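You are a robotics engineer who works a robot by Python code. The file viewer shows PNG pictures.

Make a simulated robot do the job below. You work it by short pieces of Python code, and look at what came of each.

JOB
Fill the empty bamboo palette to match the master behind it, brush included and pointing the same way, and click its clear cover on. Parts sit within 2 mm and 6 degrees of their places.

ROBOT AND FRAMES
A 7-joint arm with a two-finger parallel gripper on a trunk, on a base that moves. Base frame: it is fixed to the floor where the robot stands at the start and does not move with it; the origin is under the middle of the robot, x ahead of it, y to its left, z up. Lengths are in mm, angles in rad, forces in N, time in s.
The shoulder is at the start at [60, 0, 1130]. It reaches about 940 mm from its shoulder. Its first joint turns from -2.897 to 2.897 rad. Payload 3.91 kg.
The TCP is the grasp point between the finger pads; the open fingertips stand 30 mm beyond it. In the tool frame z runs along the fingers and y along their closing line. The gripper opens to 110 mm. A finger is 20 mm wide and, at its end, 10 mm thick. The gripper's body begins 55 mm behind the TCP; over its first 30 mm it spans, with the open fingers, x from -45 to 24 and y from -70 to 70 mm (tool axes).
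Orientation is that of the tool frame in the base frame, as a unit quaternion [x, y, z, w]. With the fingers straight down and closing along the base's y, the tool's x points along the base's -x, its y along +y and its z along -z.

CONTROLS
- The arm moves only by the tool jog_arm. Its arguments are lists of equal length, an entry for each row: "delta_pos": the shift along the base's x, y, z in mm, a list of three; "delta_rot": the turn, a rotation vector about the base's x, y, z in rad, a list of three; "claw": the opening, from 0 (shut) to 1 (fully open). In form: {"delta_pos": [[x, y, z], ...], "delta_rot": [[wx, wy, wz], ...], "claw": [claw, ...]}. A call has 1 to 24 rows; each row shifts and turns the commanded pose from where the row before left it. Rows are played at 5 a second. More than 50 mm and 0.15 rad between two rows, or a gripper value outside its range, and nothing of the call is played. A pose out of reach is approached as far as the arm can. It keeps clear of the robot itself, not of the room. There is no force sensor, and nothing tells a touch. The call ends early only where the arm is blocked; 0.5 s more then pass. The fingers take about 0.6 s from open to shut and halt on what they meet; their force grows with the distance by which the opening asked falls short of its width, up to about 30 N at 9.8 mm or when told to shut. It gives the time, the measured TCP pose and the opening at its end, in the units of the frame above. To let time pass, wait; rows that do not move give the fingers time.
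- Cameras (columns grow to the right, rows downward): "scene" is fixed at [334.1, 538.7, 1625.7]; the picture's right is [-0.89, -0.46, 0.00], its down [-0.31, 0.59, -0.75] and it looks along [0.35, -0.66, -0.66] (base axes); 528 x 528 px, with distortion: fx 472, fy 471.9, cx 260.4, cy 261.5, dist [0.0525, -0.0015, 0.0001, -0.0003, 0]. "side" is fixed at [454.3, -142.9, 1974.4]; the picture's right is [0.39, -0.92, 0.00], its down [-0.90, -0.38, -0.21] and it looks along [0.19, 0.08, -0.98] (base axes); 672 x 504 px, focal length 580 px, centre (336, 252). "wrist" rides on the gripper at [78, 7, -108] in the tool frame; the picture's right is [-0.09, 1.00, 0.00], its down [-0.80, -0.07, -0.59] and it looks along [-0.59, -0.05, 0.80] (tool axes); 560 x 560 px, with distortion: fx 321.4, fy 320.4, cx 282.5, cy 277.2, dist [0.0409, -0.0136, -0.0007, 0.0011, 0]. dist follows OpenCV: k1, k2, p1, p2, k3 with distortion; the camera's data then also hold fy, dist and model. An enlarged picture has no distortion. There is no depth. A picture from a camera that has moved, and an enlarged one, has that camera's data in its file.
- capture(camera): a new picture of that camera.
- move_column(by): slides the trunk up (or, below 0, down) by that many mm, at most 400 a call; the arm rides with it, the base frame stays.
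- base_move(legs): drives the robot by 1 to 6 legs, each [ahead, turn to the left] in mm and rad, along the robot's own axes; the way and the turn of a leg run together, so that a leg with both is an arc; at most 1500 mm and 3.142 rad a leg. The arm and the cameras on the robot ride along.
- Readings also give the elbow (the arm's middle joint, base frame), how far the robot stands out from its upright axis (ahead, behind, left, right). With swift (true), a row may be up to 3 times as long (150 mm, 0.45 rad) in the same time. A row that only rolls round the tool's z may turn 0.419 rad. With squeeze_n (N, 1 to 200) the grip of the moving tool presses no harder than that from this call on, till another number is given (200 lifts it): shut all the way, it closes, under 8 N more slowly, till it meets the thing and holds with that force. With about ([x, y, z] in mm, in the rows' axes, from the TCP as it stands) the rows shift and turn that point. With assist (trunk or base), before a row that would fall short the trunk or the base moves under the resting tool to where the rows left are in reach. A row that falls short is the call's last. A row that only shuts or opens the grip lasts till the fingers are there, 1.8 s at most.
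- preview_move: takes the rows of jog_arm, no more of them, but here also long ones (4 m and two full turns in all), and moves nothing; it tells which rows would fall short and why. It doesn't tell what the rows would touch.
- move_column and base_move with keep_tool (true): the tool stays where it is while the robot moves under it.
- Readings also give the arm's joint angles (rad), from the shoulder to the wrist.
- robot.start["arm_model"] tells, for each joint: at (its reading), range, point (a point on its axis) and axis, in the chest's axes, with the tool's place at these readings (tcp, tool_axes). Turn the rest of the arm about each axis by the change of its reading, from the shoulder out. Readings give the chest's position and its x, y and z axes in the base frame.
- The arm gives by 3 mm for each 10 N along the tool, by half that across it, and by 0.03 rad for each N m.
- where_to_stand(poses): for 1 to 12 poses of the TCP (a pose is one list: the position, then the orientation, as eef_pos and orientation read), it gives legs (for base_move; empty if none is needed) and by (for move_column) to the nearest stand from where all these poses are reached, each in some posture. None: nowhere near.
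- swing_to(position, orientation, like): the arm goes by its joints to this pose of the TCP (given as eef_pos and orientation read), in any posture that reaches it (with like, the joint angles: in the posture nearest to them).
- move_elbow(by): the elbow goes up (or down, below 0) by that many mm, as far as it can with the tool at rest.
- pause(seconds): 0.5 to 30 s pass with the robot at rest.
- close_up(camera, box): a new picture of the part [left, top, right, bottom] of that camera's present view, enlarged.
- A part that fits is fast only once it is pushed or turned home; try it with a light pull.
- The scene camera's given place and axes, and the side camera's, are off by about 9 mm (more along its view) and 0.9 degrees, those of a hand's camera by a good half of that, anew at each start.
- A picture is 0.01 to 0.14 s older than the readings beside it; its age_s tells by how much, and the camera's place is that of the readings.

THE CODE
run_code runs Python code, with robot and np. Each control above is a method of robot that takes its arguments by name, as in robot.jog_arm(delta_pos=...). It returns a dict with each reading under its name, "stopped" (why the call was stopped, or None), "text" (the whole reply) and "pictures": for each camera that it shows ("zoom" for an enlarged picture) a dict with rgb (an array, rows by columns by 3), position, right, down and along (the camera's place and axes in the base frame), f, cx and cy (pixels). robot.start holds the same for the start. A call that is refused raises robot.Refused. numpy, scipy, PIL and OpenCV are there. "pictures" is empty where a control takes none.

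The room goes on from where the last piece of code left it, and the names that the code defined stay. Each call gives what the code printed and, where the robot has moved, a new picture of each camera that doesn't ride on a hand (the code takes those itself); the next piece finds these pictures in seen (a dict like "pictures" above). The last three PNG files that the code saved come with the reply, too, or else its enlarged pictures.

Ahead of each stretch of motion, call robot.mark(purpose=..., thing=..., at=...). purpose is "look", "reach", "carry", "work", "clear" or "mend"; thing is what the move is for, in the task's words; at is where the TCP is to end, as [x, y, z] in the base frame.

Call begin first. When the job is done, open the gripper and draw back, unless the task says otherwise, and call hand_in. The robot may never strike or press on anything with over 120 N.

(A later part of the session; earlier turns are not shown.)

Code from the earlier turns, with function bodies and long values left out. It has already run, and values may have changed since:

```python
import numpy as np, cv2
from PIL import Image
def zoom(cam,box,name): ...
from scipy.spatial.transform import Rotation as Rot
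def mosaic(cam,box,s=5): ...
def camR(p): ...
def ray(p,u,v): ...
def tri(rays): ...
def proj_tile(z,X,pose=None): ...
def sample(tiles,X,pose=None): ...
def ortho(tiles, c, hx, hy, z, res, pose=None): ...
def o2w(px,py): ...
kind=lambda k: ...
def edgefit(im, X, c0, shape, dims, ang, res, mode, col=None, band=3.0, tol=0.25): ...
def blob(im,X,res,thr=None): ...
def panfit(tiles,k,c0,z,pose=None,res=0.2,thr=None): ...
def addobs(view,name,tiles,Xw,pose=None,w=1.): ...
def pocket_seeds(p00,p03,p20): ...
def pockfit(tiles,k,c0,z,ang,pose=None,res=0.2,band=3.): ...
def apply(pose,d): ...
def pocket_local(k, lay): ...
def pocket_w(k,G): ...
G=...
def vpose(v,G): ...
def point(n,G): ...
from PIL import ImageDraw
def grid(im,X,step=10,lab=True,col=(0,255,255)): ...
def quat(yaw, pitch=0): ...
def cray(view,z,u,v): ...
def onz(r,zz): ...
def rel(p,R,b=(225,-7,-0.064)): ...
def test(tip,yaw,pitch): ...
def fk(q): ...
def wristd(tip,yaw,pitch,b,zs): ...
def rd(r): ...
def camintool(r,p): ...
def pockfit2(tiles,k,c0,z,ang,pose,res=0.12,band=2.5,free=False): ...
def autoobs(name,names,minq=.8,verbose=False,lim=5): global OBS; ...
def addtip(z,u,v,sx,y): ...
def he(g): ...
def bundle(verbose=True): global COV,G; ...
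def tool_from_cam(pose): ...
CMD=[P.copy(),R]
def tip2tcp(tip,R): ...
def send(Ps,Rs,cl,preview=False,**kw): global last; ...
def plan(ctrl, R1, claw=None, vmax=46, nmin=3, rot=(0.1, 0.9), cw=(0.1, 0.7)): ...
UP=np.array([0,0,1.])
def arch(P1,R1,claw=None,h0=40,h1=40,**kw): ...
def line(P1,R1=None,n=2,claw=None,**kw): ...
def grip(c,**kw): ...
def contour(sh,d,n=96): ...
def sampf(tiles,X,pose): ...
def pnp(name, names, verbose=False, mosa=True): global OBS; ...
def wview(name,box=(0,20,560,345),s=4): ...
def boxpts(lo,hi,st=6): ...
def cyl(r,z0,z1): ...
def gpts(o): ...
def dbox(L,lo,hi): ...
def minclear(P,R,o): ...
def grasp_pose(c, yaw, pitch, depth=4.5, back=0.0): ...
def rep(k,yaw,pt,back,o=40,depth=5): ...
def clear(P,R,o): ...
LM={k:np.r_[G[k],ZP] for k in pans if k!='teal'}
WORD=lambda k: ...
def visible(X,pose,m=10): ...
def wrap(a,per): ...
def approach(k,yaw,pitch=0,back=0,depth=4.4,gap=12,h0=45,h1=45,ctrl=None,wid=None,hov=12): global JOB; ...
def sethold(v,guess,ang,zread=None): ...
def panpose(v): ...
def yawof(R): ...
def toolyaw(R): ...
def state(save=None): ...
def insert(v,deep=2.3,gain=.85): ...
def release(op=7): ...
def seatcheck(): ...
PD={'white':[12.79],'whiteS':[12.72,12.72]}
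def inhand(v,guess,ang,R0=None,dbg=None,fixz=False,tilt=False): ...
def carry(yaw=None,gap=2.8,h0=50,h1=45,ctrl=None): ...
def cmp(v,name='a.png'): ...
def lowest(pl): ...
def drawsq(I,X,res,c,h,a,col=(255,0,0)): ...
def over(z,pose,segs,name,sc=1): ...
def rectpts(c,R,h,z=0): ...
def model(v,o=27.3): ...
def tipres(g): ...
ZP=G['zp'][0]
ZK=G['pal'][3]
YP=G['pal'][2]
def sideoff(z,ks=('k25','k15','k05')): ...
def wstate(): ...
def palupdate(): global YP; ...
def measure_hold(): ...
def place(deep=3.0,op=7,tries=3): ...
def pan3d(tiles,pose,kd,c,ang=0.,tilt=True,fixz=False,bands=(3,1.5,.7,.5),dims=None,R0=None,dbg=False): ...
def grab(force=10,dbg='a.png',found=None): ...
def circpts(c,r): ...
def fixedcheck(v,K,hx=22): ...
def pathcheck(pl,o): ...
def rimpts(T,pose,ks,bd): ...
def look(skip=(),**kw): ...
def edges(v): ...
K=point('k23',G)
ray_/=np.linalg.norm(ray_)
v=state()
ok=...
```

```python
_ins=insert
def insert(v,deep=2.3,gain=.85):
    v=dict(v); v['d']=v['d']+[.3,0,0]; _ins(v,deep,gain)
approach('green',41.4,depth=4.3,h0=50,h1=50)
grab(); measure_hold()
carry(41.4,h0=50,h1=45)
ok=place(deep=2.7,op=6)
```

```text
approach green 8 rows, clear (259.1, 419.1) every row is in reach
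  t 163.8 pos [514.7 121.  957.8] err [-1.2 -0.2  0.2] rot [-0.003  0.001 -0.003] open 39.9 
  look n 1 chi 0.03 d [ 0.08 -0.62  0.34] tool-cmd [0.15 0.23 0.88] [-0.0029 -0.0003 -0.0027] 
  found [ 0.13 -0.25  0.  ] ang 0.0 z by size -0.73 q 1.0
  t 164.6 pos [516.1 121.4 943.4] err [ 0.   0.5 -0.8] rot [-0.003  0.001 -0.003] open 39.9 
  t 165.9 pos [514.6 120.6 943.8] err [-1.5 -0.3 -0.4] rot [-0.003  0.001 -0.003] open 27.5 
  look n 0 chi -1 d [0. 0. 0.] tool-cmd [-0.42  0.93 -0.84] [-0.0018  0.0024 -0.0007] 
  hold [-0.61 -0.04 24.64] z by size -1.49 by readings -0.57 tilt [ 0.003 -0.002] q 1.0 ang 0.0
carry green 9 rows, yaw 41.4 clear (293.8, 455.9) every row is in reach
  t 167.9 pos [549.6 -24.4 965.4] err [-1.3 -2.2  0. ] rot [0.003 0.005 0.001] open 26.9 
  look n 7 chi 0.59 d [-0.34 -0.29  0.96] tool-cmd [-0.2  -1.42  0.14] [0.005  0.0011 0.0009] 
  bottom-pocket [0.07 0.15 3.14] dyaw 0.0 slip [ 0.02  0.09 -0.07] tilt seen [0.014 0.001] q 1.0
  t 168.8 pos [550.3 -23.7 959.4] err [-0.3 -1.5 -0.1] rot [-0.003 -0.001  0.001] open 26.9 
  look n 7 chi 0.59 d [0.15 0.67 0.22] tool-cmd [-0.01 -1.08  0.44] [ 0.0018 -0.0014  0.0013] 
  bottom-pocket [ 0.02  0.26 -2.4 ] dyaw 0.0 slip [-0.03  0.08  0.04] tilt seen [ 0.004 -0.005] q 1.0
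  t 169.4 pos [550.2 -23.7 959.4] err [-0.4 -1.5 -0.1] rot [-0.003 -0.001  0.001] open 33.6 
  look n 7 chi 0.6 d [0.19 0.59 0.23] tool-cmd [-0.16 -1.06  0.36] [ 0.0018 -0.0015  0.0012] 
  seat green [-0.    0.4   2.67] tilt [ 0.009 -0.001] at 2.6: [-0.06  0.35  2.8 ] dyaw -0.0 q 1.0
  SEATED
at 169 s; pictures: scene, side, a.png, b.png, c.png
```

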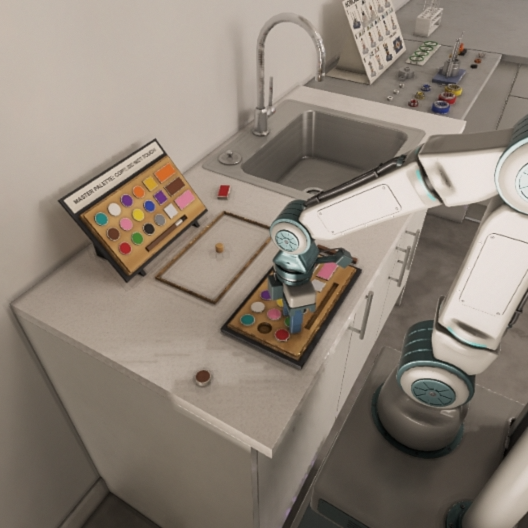

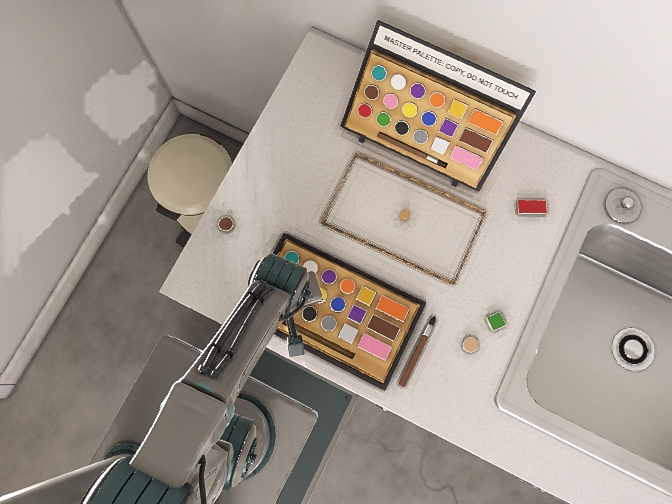

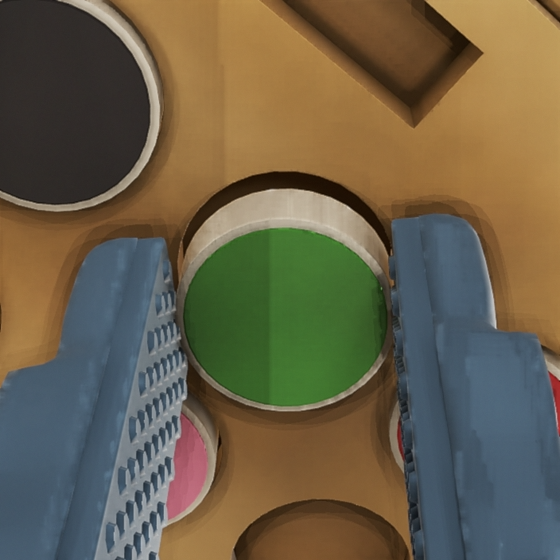

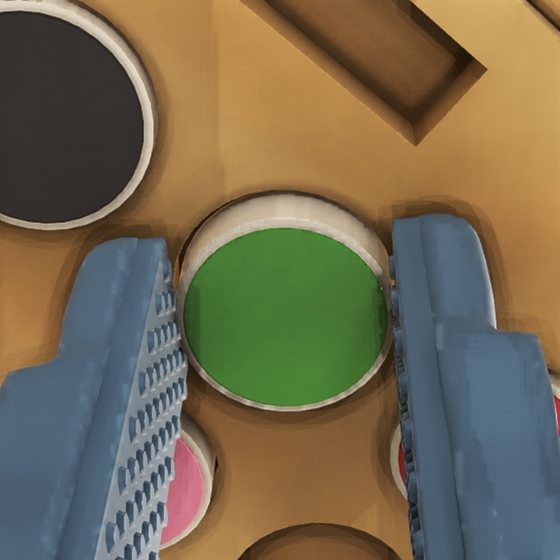

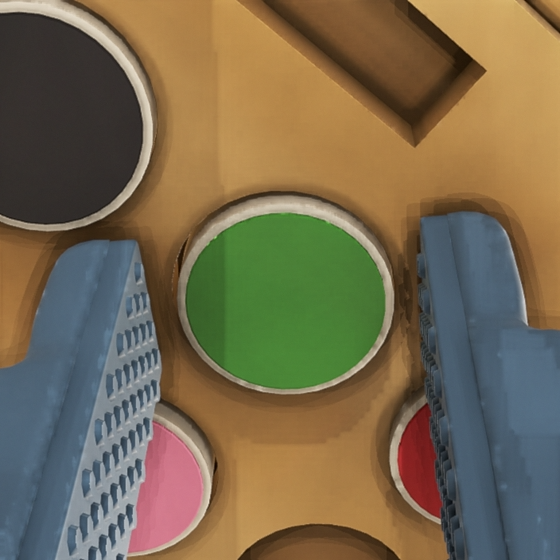

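```python
approach('brown',41.4,depth=4.3,h0=50,h1=50)
TB=mosaic('side',[235,235,450,400],6); TBc=mosaic('scene',[215,225,375,375],6)
grab(); measure_hold()
carry(41.4,h0=50,h1=45)
ok=place(deep=2.7,op=6)
```

```text
approach brown 8 rows, clear (232.6, 375.6) every row is in reach
  t 171.5 pos [643.6 152.  958.3] err [ 0.7 -1.2  0.7] rot [-0.005  0.002 -0.001] open 40.6 
  look n 0 chi -1 d [0. 0. 0.] tool-cmd [ 1.09 -0.97  1.52] [-0.004   0.0008 -0.0012] 
  found [-0.27 -0.17  0.  ] ang -0.0 z by size 0.29 q 1.0
  t 172.2 pos [641.9 152.4 943.6] err [ 0.3 -1.5 -0.7] rot [-0.005  0.002 -0.001] open 40.6 
  t 173.6 pos [641.9 152.7 943.4] err [ 0.3 -1.2 -0.9] rot [-0.005  0.002 -0.001] open 27.0 
  look n 0 chi -1 d [0. 0. 0.] tool-cmd [ 1.33 -0.16  0.91] [-0.0033  0.0029  0.    ] 
  hold [ 0.07 -0.05 24.88] z by size 0.35 by readings 0.31 tilt [ 0.002 -0.001] q 1.0 ang -0.0
carry brown 9 rows, yaw 41.4 clear (232.6, 377.3) every row is in reach
  t 175.8 pos [590.5  12.9 963.8] err [-1.2 -1.  -1.8] rot [-0.002 -0.001 -0.001] open 27.0 
  look n 7 chi 0.54 d [ 0.3  -0.83 -0.58] tool-cmd [-0.1  -0.95 -0.18] [-0.0012  0.0017 -0.0001] 
  bottom-pocket [0.14 0.41 2.82] dyaw 0.0 slip [ 0.02  0.01 -0.03] tilt seen [ 0.002 -0.   ] q 1.0
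  t 176.7 pos [589.8  11.2 960.4] err [-1.5 -2.3  0.3] rot [-0.002 -0.001 -0.001] open 27.0 
  look n 7 chi 0.49 d [ 0.63 -0.43 -0.14] tool-cmd [-0.62 -1.08  0.37] [-0.0008 -0.0002  0.0004] 
  bottom-pocket [-0.69 -0.05 -2.15] dyaw 0.0 slip [-0.    0.    0.01] tilt seen [ 0.002 -0.004] q 0.99
  t 177.3 pos [588.7  11.9 958.9] err [-2.6 -1.6 -1.2] rot [-0.002 -0.001 -0.001] open 34.2 
  look n 7 chi 0.54 d [ 1.04 -0.95  0.31] tool-cmd [-1.6  -1.53  0.03] [-0.0017 -0.001  -0.0002] 
  seat brown [0.08 0.54 2.68] tilt [ 0.003 -0.002] at 2.6: [0.02 0.51 2.8 ] dyaw 0.0 q 1.0
  SEATED
at 177 s; pictures: scene, side, a.png, b.png, c.png
```

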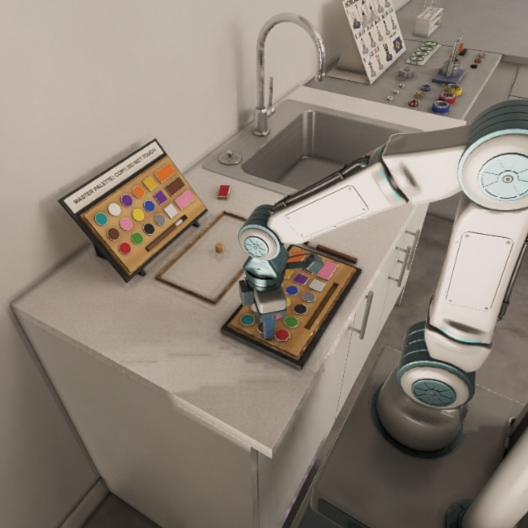

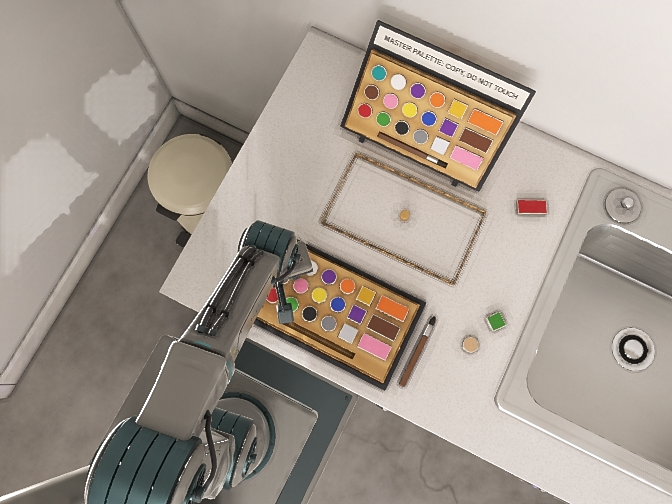

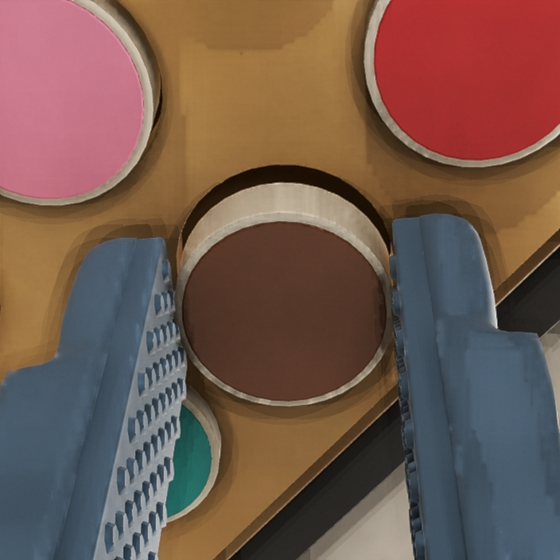

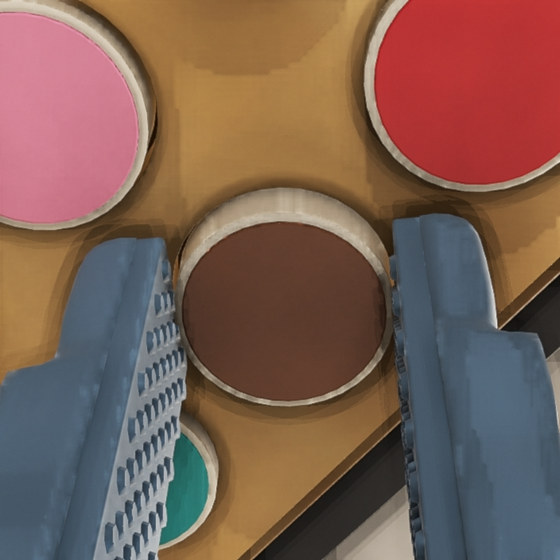

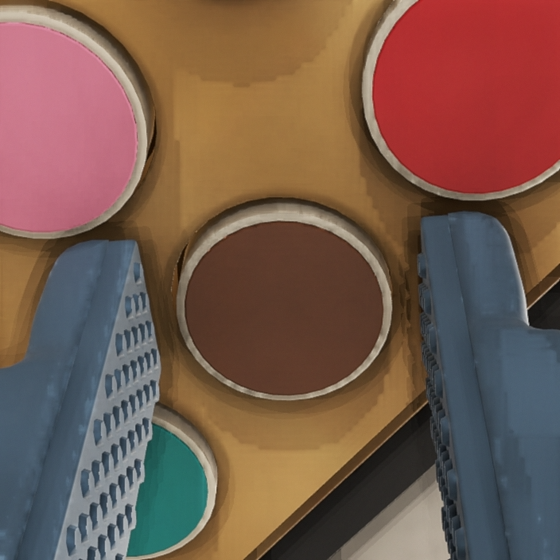

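```python
def orthoR(tiles,c,ha,hb,z,res,pose,ang):
    # picture: right = direction ang, up = 90 deg to its left
    e1=np.array([np.cos(ang),np.sin(ang),0]); e2=np.array([-e1[1],e1[0],0]); a=(np.arange(int(2*ha/res))+.5)*res-ha; b=hb-(np.arange(int(2*hb/res))+.5)*res
    X=np.r_[c[:2],z]+a[None,:,None]*e1+b[:,None,None]*e2; I=Image.fromarray(sample(tiles,X,pose)); d=ImageDraw.Draw(I)
    for t in np.arange(-int(ha/10)*10,ha,10): u=(t+ha)/res; d.line([(u,0),(u,8)],fill=(0,255,255)); d.text((u-6,9),'%d'%t,fill=(0,255,255))
    for t in np.arange(-int(hb/5)*5,hb,5): u=(hb-t)/res; d.line([(0,u),(8,u)],fill=(0,255,255)); d.text((10,u-5),'%d'%t,fill=(0,255,255))
    return I
def stack(Is,name):
    Image.fromarray(np.vstack([np.array(I) for I in Is])).save(name)
ZC=ZP-9.5
cb=np.array([563.,-264.])
stack([orthoR(TB,cb,85,28,ZC+10,.125,vpose('side',G),YP),orthoR(TBc,cb,85,28,ZC+10,.125,vpose('scene',G),YP)],'a.png')
Kb=point('kb',G); print(Kb,YP,ZC)
stack([orthoR(TB,Kb,85,20,ZK,.125,vpose('side',G),YP-np.pi/2),orthoR(TBc,Kb,85,20,ZK,.125,vpose('scene',G),YP-np.pi/2)],'b.png')
zoom('side',[375,115,455,175],'c')
```

```text
[515.18553234 -93.24915624 928.21839794] -0.06122696044888351 910.447743049118
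at 177 s; pictures: a.png, b.png, c.png
```

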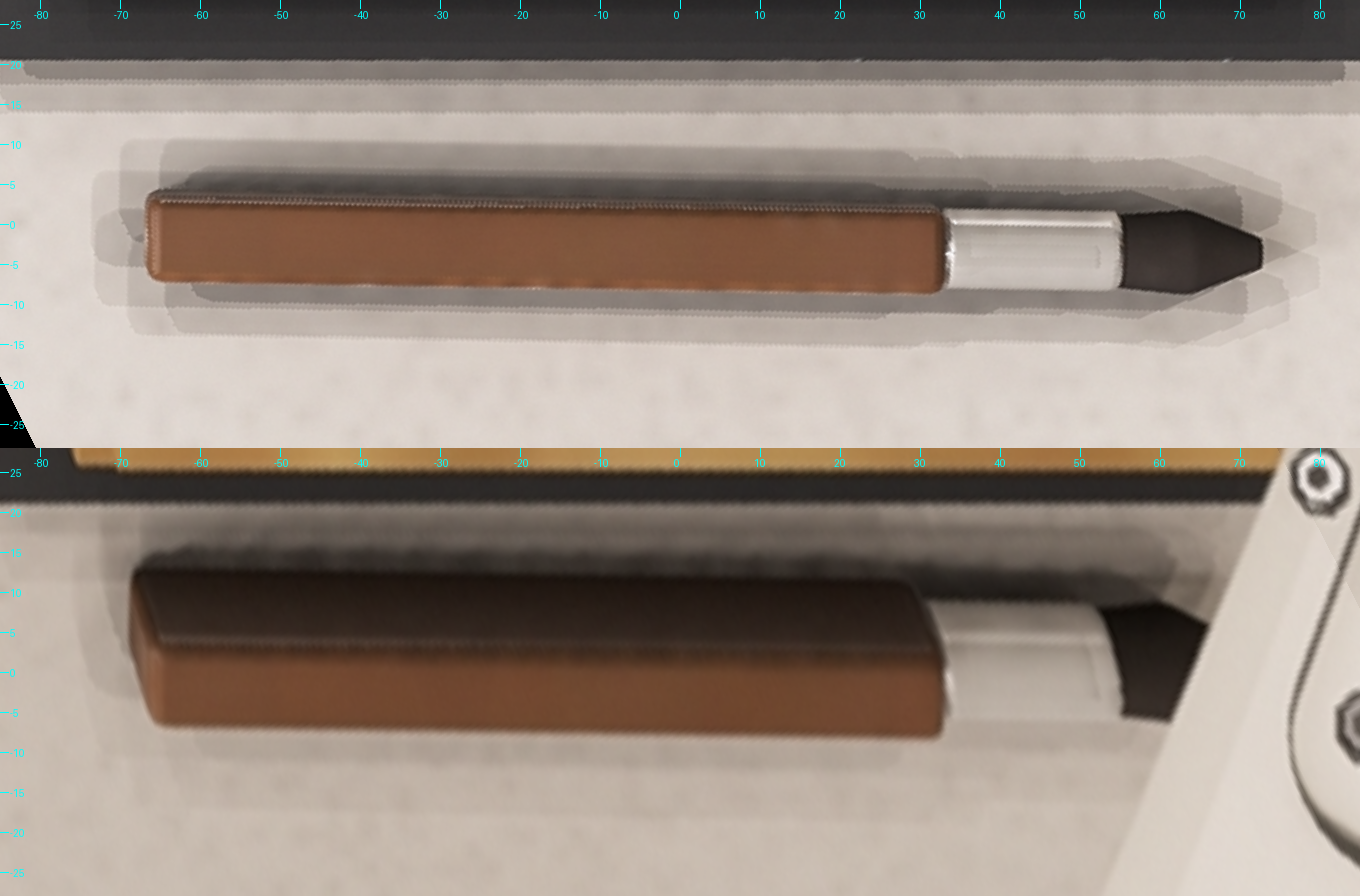

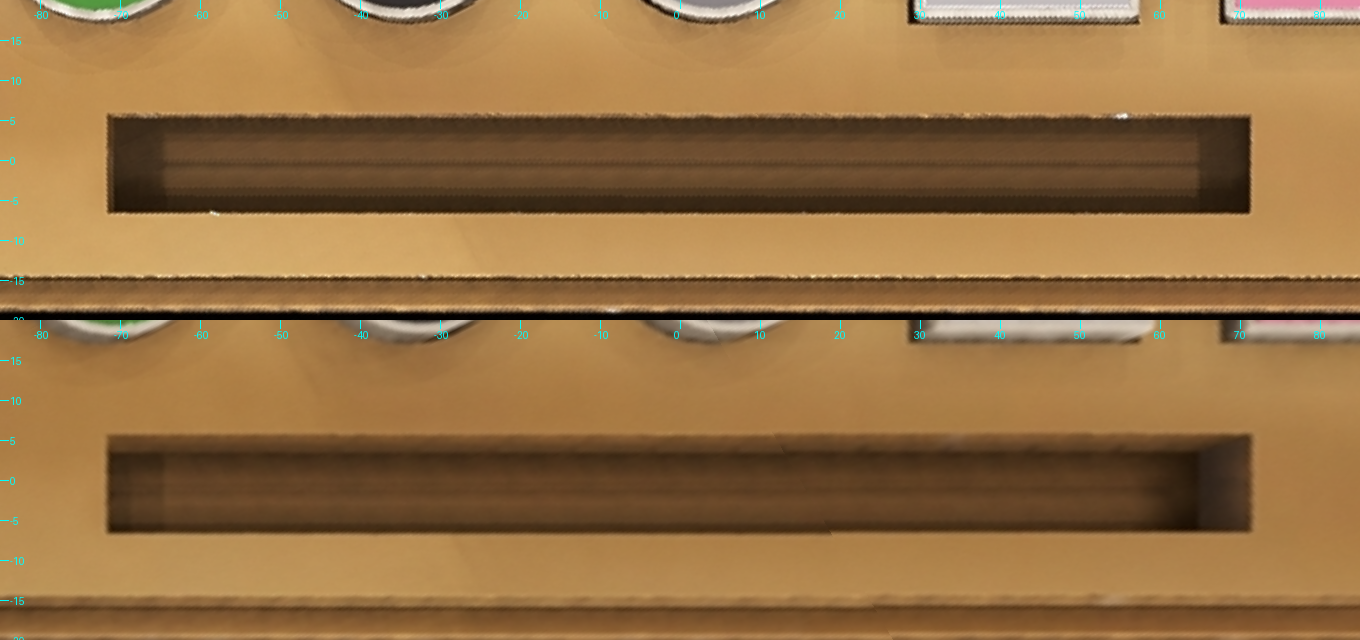

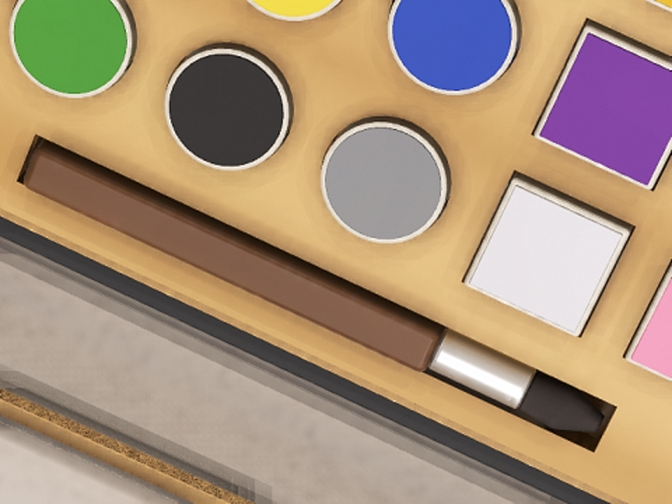

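```python
G['lay'][4:]=[110,-107.9]; KB=[71.5,6.1]
e1=np.array([np.cos(YP),np.sin(YP),0]); e2=np.array([-e1[1],e1[0],0])
BA=YP-0.016; BH=10.0
BC=np.r_[cb,ZC+BH]+3.2*e1-2.95*e2      # centre of the whole brush, at its top face
bx=np.array([np.cos(BA),np.sin(BA),0])
R1=quat(BA); P1=tip2tcp(BC-6*bx-UP*4.5,R1)+[0.5,1.5,0]
JOB=dict(k='brush',wid=10.4)
pl=arch(P1+UP*12,R1,19/110,55,60,rot=(.1,.8),cw=(.25,.8)); print(len(pl[0]),send(*pl,preview=True))
robot.mark(purpose='reach',thing='brush',at=P1.round(1).tolist())
send(*pl)
v=look(verbose=True)
stack([orthoR(v['T'],BC,85,28,BC[2],.125,v['pose'],BA)],'a.png'); Image.fromarray(v['raw']['rgb']).save('b.png')
```

```text
10 every row is in reach
  t 179.7 pos [ 560.  -267.8  956.7] err [-0.5 -2.6 -1.2] rot [-0.002  0.002 -0.001] open 19.5 
  look n 6 chi 0.71 d [ 1.08 -1.08  1.5 ] tool-cmd [ 1.26 -0.8  -0.32] [-0.0009  0.0036  0.001 ] ['tan', 'purpleS', 'goldS', 'pinkR', 'brownR', 'orangeR']
at 180 s; pictures: scene, side, a.png, b.png
```

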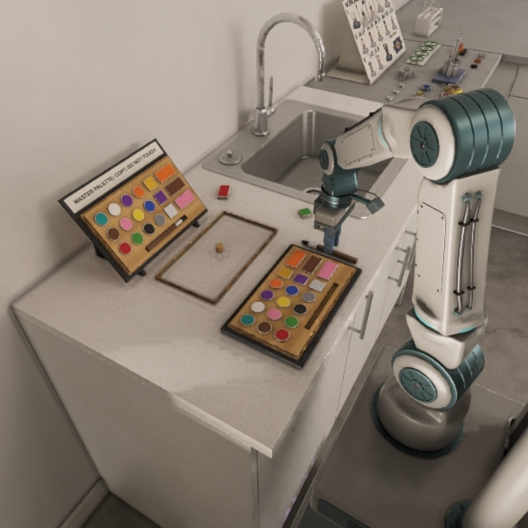

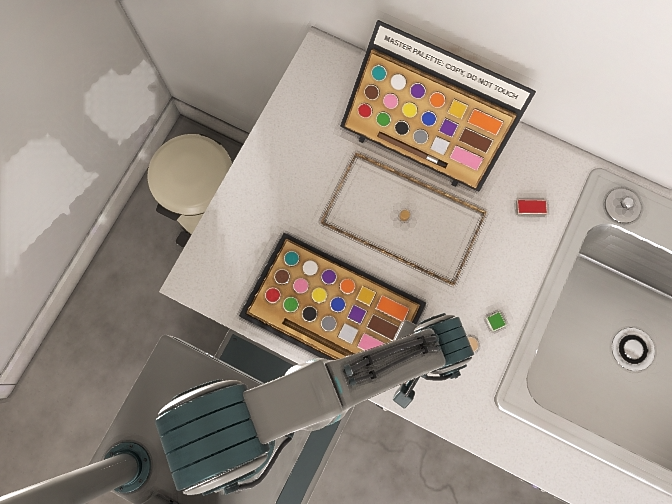

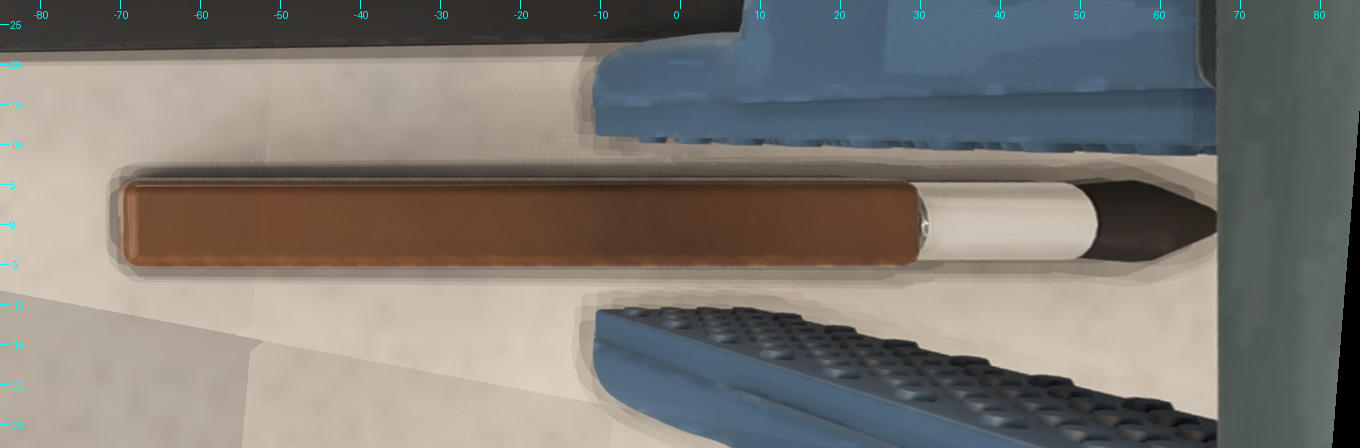

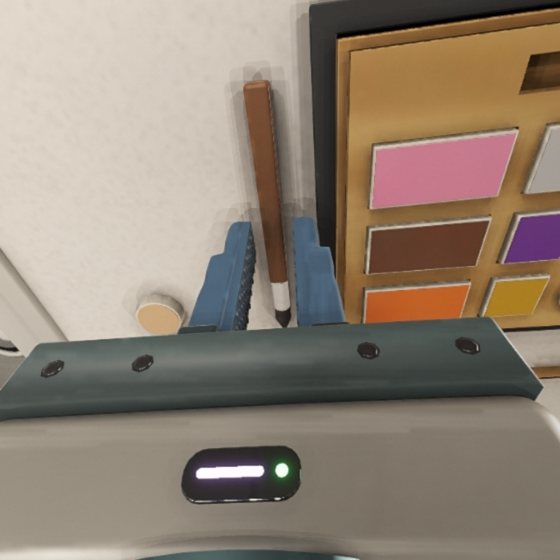

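```python
BC=BC+0.3*bx
P1=tip2tcp(BC-6*bx-UP*4.5,R1); e=v['P']-CMD[0]
send(*line(P1-e*.9-UP*.2,n=2))
grip(0,squeeze_n=14)
v=look(); v0=v
stack([orthoR(v['T'],BC,85,20,BC[2],.125,v['pose'],BA)],'a.png'); print(v['R'].inv().apply(BC-v['P']))
```

```text
t 180.6 pos [ 560.2 -267.8  945.9] err [ 1.  -1.8 -0.1] rot [-0.002  0.002 -0.001] open 19.5 
  t 181.4 pos [ 560.4 -267.8  946.3] err [ 1.2 -1.8  0.3] rot [-0.002  0.002 -0.001] open 10.2 
  look n 3 chi 0.18 d [ 0.79 -0.16  0.85] tool-cmd [ 1.6  -1.07  0.15] [-0.0007  0.0009  0.0009] 
[-5.53196465  0.3217864  25.72982451]
at 181 s; pictures: scene, side, a.png
```

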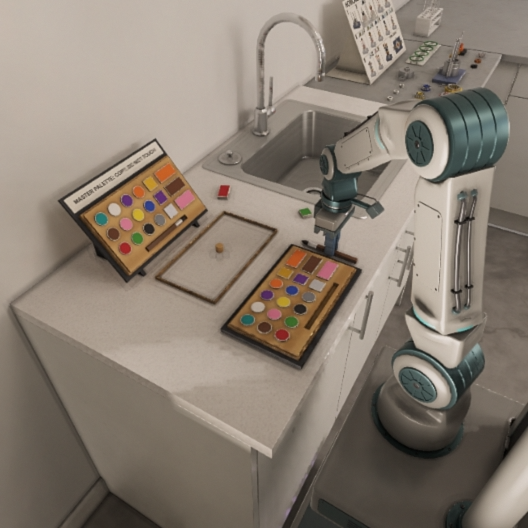

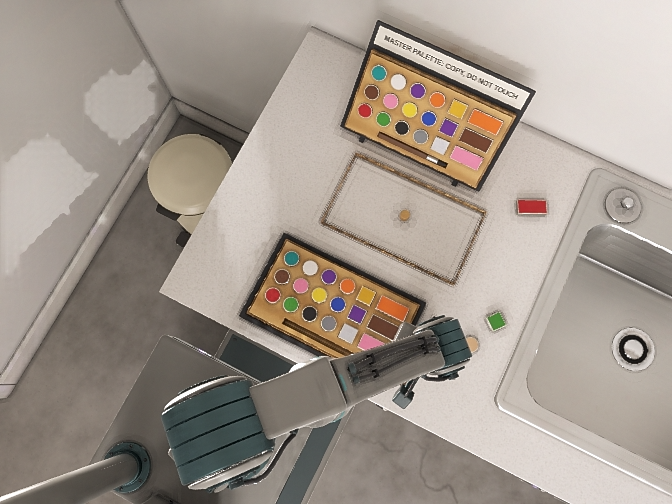

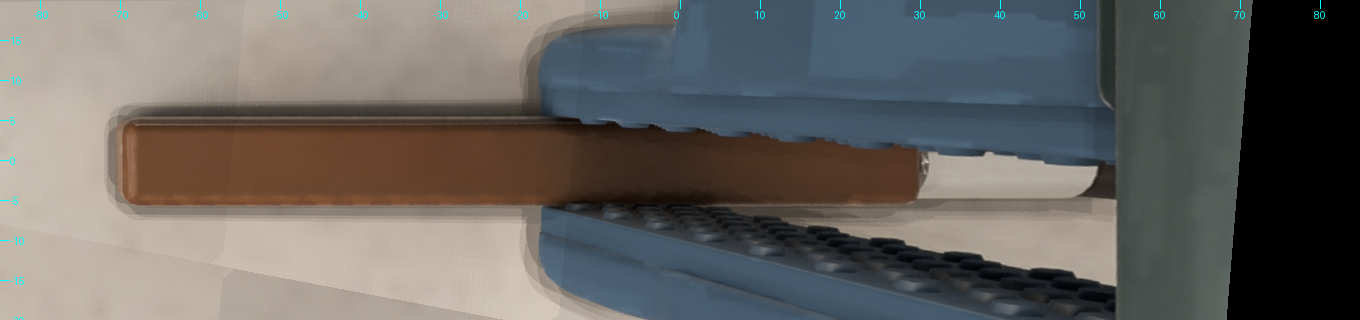

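```python
JOB['hold']=np.array([-5.6,-0.05,25.73]); JOB['hR']=v['R'].inv()*Rot.from_euler('z',BA+0.0036)
Kb=point('kb',G); AB=YP-np.pi/2
R1=Rot.from_euler('z',AB)*JOB['hR'].inv(); P1=Kb+UP*(BH+4)-R1.apply(JOB['hold'])+[0.3,1.3,0]
H=P1+UP*6
pl=plan([CMD[0]+UP*75,H+UP*40,H],R1,rot=(.12,.9)); pl=(pl[0]+[P1+UP*2,P1],pl[1]+[R1]*2,pl[2]+[0,0])
ends=[[(P+R.apply(JOB['hold'])+(R*JOB['hR']).apply([s*70,0,-10])).round(0).tolist() for s in(-1,1)] for P,R in zip(pl[0],pl[1])]; print(ends[:5],len(pl[0]))
pv=send(*pl,preview=True); print(pv); assert pv.startswith('every')
robot.mark(purpose='carry',thing='brush',at=(P1-UP*6.5).round(1).tolist())
send(*pl)
def bstate():
    v=look(verbose=True); X,Rp=panpose(v); ea=np.array([np.cos(AB),np.sin(AB),0]); eb=np.array([-ea[1],ea[0],0]); d=X-Kb-UP*BH
    print('  brush bottom - slot: along',round(d@ea,2),'across',round(d@eb,2),'z',round(d[2],2),'dyaw',round(yawof(Rp)-AB,4),'pitch',round(Rp.apply([1,0,0])[2],4))
    Tc=mosaic('scene',[280,255,365,345],6)
    I1=orthoR(v['T'],X,85,16,X[2],.125,v['pose'],yawof(Rp)); I2=orthoR(v['T'],Kb,85,16,ZK,.125,v['pose'],AB); I3=orthoR(Tc,Kb,85,22,X[2],.125,vpose('scene',G),AB)
    for I,hb,hh in ((I1,16,(70,5.3)),(I2,16,KB)): ImageDraw.Draw(I).rectangle([(85-hh[0])/.125,(hb-hh[1])/.125,(85+hh[0])/.125,(hb+hh[1])/.125],outline=(0,255,0))
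    ImageDraw.Draw(I3).rectangle([(85+d@ea-70)/.125,(22-d@eb-5.3)/.125,(85+d@ea+70)/.125,(22-d@eb+5.3)/.125],outline=(0,255,0))
    stack([I1,I2,I3],'a.png'); Image.fromarray(v['raw']['rgb']).save('b.png')
    v.update(X=X,Rp=Rp,d=d,da=yawof(Rp)-AB); return v
v=bstate()
```

```text
[[[495.0, -261.0, 914.0], [635.0, -272.0, 914.0]], [[494.0, -259.0, 924.0], [634.0, -270.0, 924.0]], [[493.0, -247.0, 936.0], [632.0, -268.0, 936.0]], [[492.0, -230.0, 947.0], [628.0, -265.0, 947.0]], [[491.0, -211.0, 954.0], [622.0, -260.0, 954.0]]] 19
every row is in reach
  t 185.6 pos [514.9 -87.7 966.9] err [-0.6 -1.4 -1.1] rot [-0.004 -0.001  0.003] open 10.1 
  look n 10 chi 0.73 d [ 0.32 -0.03  1.28] tool-cmd [ 0.39 -0.92 -0.08] [-0.0046  0.0003  0.0021] ['purple', 'purpleS', 'goldS', 'orange', 'black', 'pink', 'yellow', 'grey', 'blue', 'green']
  brush bottom - slot: along -0.3 across 0.67 z 3.95 dyaw 0.0021 pitch 0.0047
at 186 s; pictures: scene, side, a.png, b.png
```

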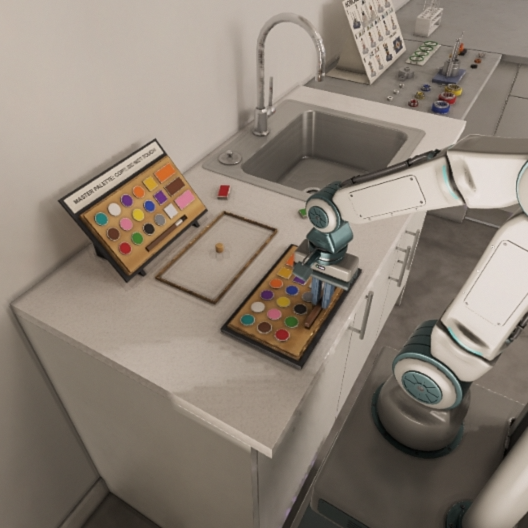

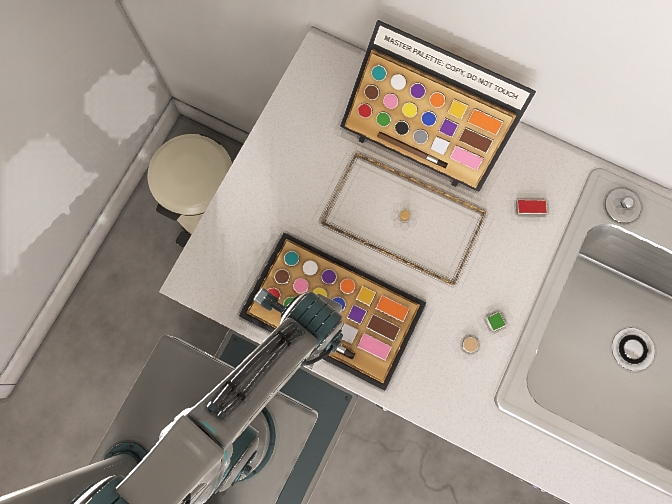

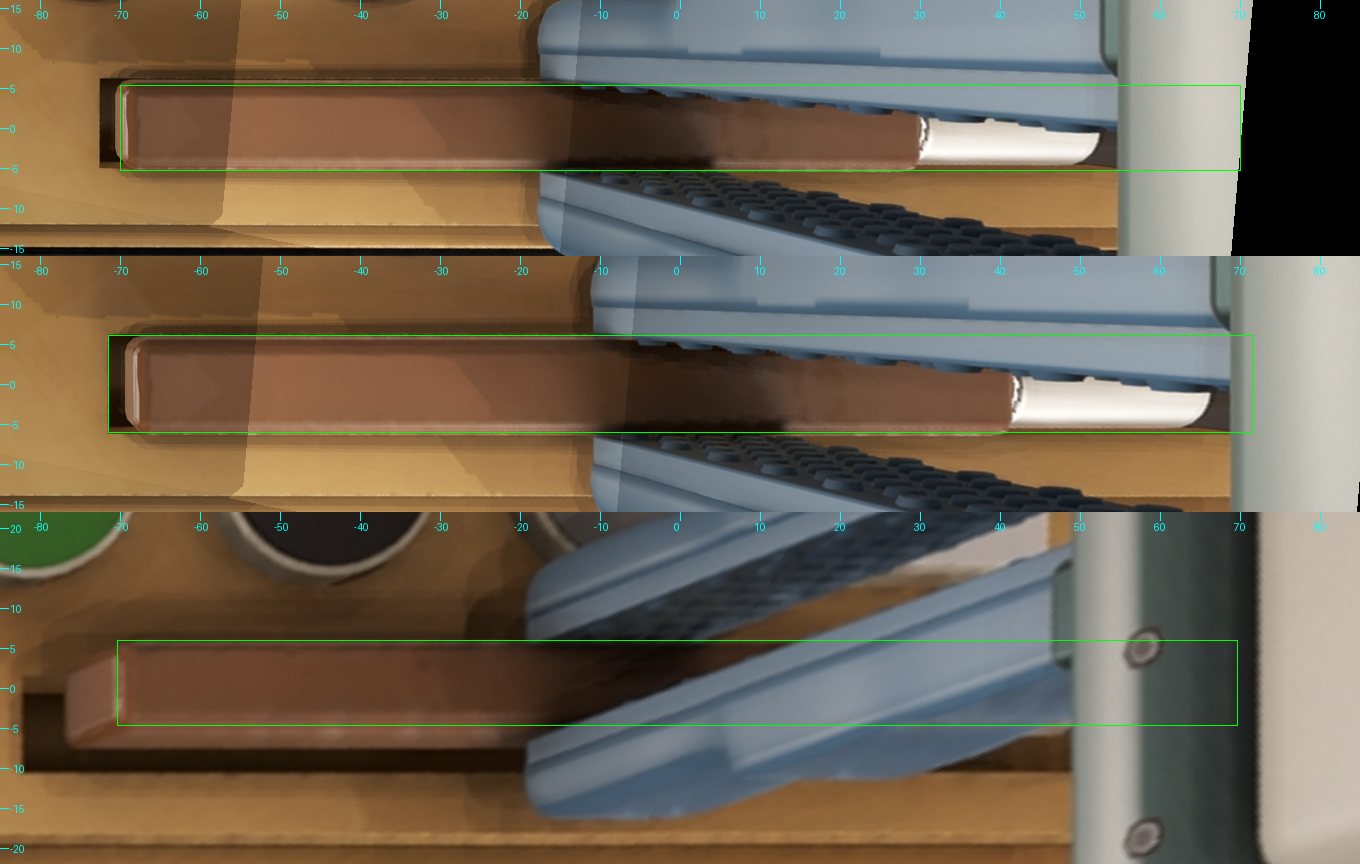

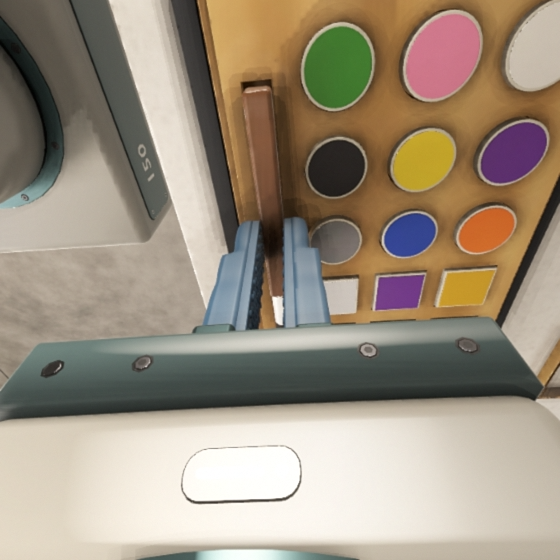

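```python
n=v['Rp'].apply(UP); R1=Rot.from_rotvec((np.cross(n,UP)-UP*v['da'])*.7)*CMD[1]
lever=JOB['hold']+JOB['hR'].apply([0,0,-BH]); P1=CMD[0]+CMD[1].apply(lever)-R1.apply(lever)-np.r_[v['d'][:2],0]-[.1,.2,0]; g=v['d'][2]
send([P1-UP*(g-1.8),P1-UP*(g-.2),P1-UP*(g+2.8)],[R1]*3,[0]*3)
v=bstate()
```

```text
t 186.5 pos [514.1 -87.2 961.6] err [-0.6 -0.3  0.4] rot [-0.007  0.002  0.005] open 10.1 
  look n 10 chi 0.72 d [0.55 0.78 1.1 ] tool-cmd [-0.13 -0.75  0.41] [-0.0071  0.0002  0.0039] ['purple', 'purpleS', 'goldS', 'orange', 'black', 'pink', 'yellow', 'grey', 'blue', 'green']
  brush bottom - slot: along 0.17 across -0.59 z -2.3 dyaw 0.0025 pitch 0.0039
at 187 s; pictures: scene, side, a.png, b.png
```

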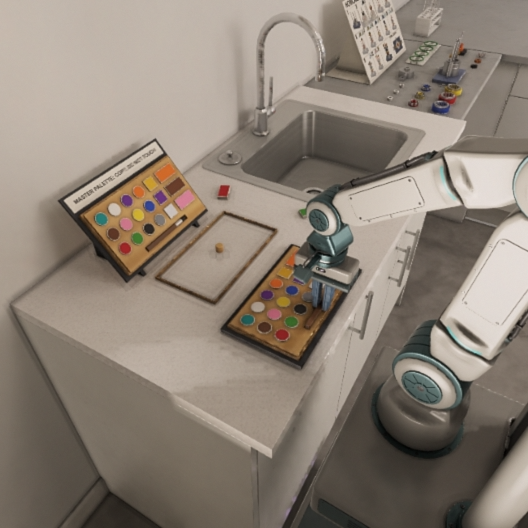

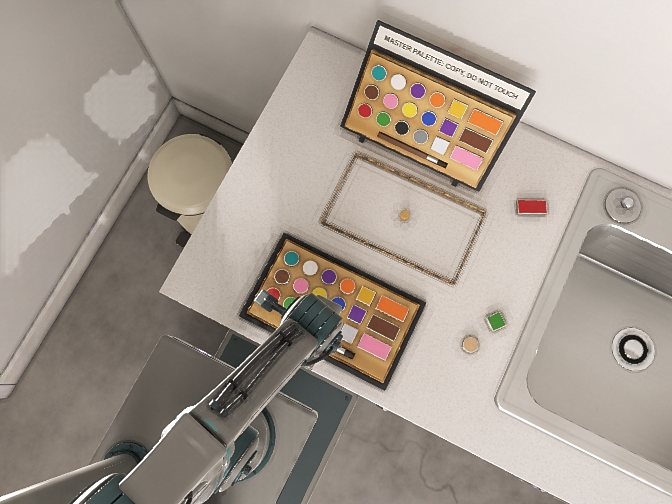

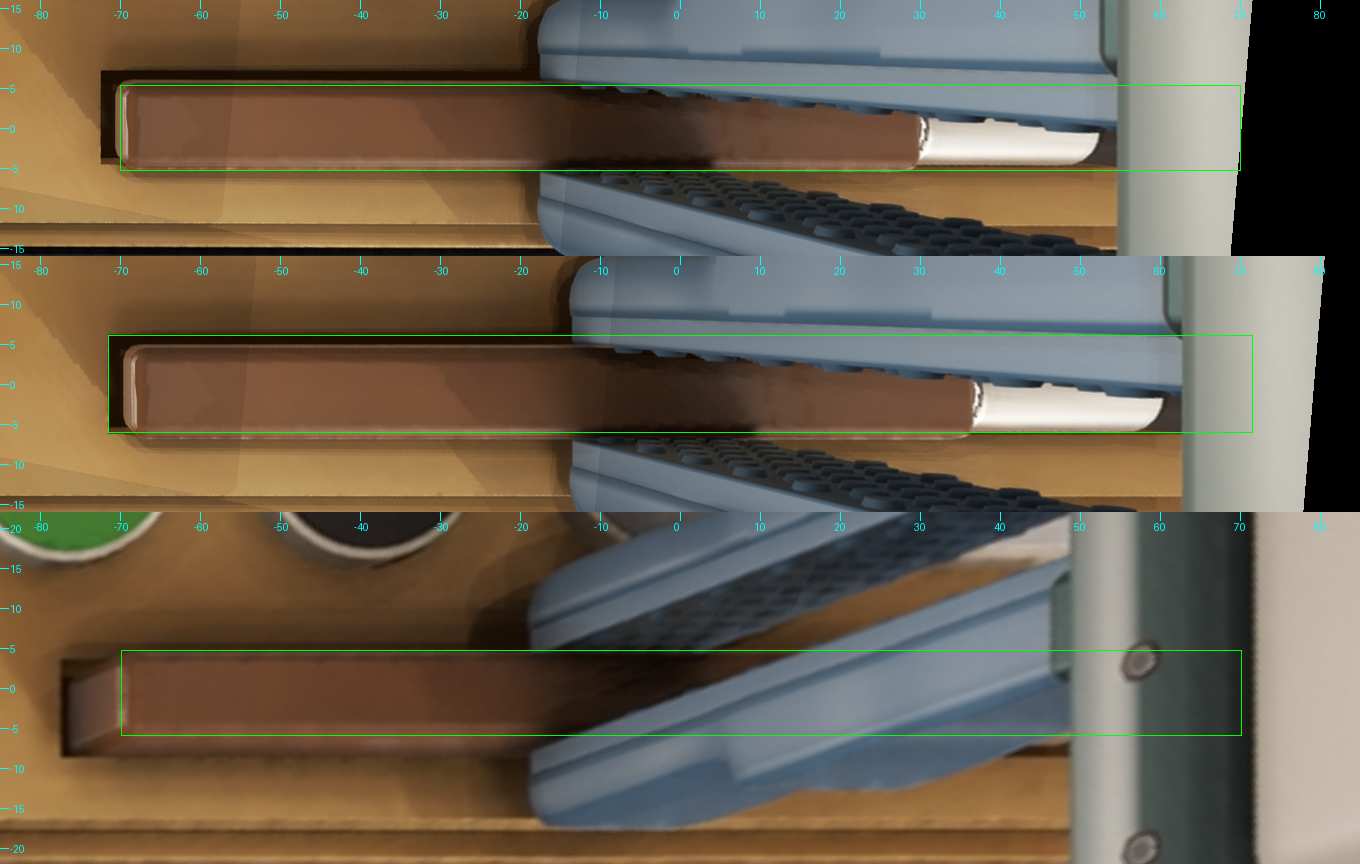

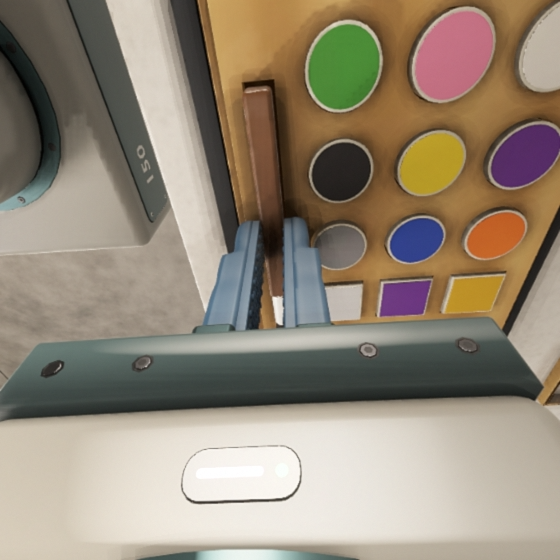

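```python
robot.mark(purpose='clear',thing='brush',at=CMD[0].round(1).tolist())
grip(15.5/110)
v=look()
Tc=mosaic('scene',[140,200,375,375],6); Ts=mosaic('side',[310,140,500,295],6)
stack([orthoR(v['T'],Kb,85,16,ZK+3,.125,v['pose'],AB),orthoR(Tc,Kb,85,16,ZK+3,.125,vpose('scene',G),AB)],'a.png')
cc=np.array([785.,-150.])
orthoR(Ts,cc,150,90,ZC+10,.22,vpose('side',G),AB).save('b.png')
orthoR(Tc,cc,150,95,ZC+10,.22,vpose('scene',G),AB).save('c.png')
```

```text
t 187.2 pos [514.  -87.2 961.6] err [-0.7 -0.3  0.4] rot [-0.003  0.001 -0.001] open 15.2 
  look n 10 chi 0.73 d [ 0.62 -0.39  0.17] tool-cmd [-0.28 -0.61  0.48] [-0.003   0.0016 -0.001 ]
at 187 s; pictures: scene, side, a.png, b.png, c.png
```

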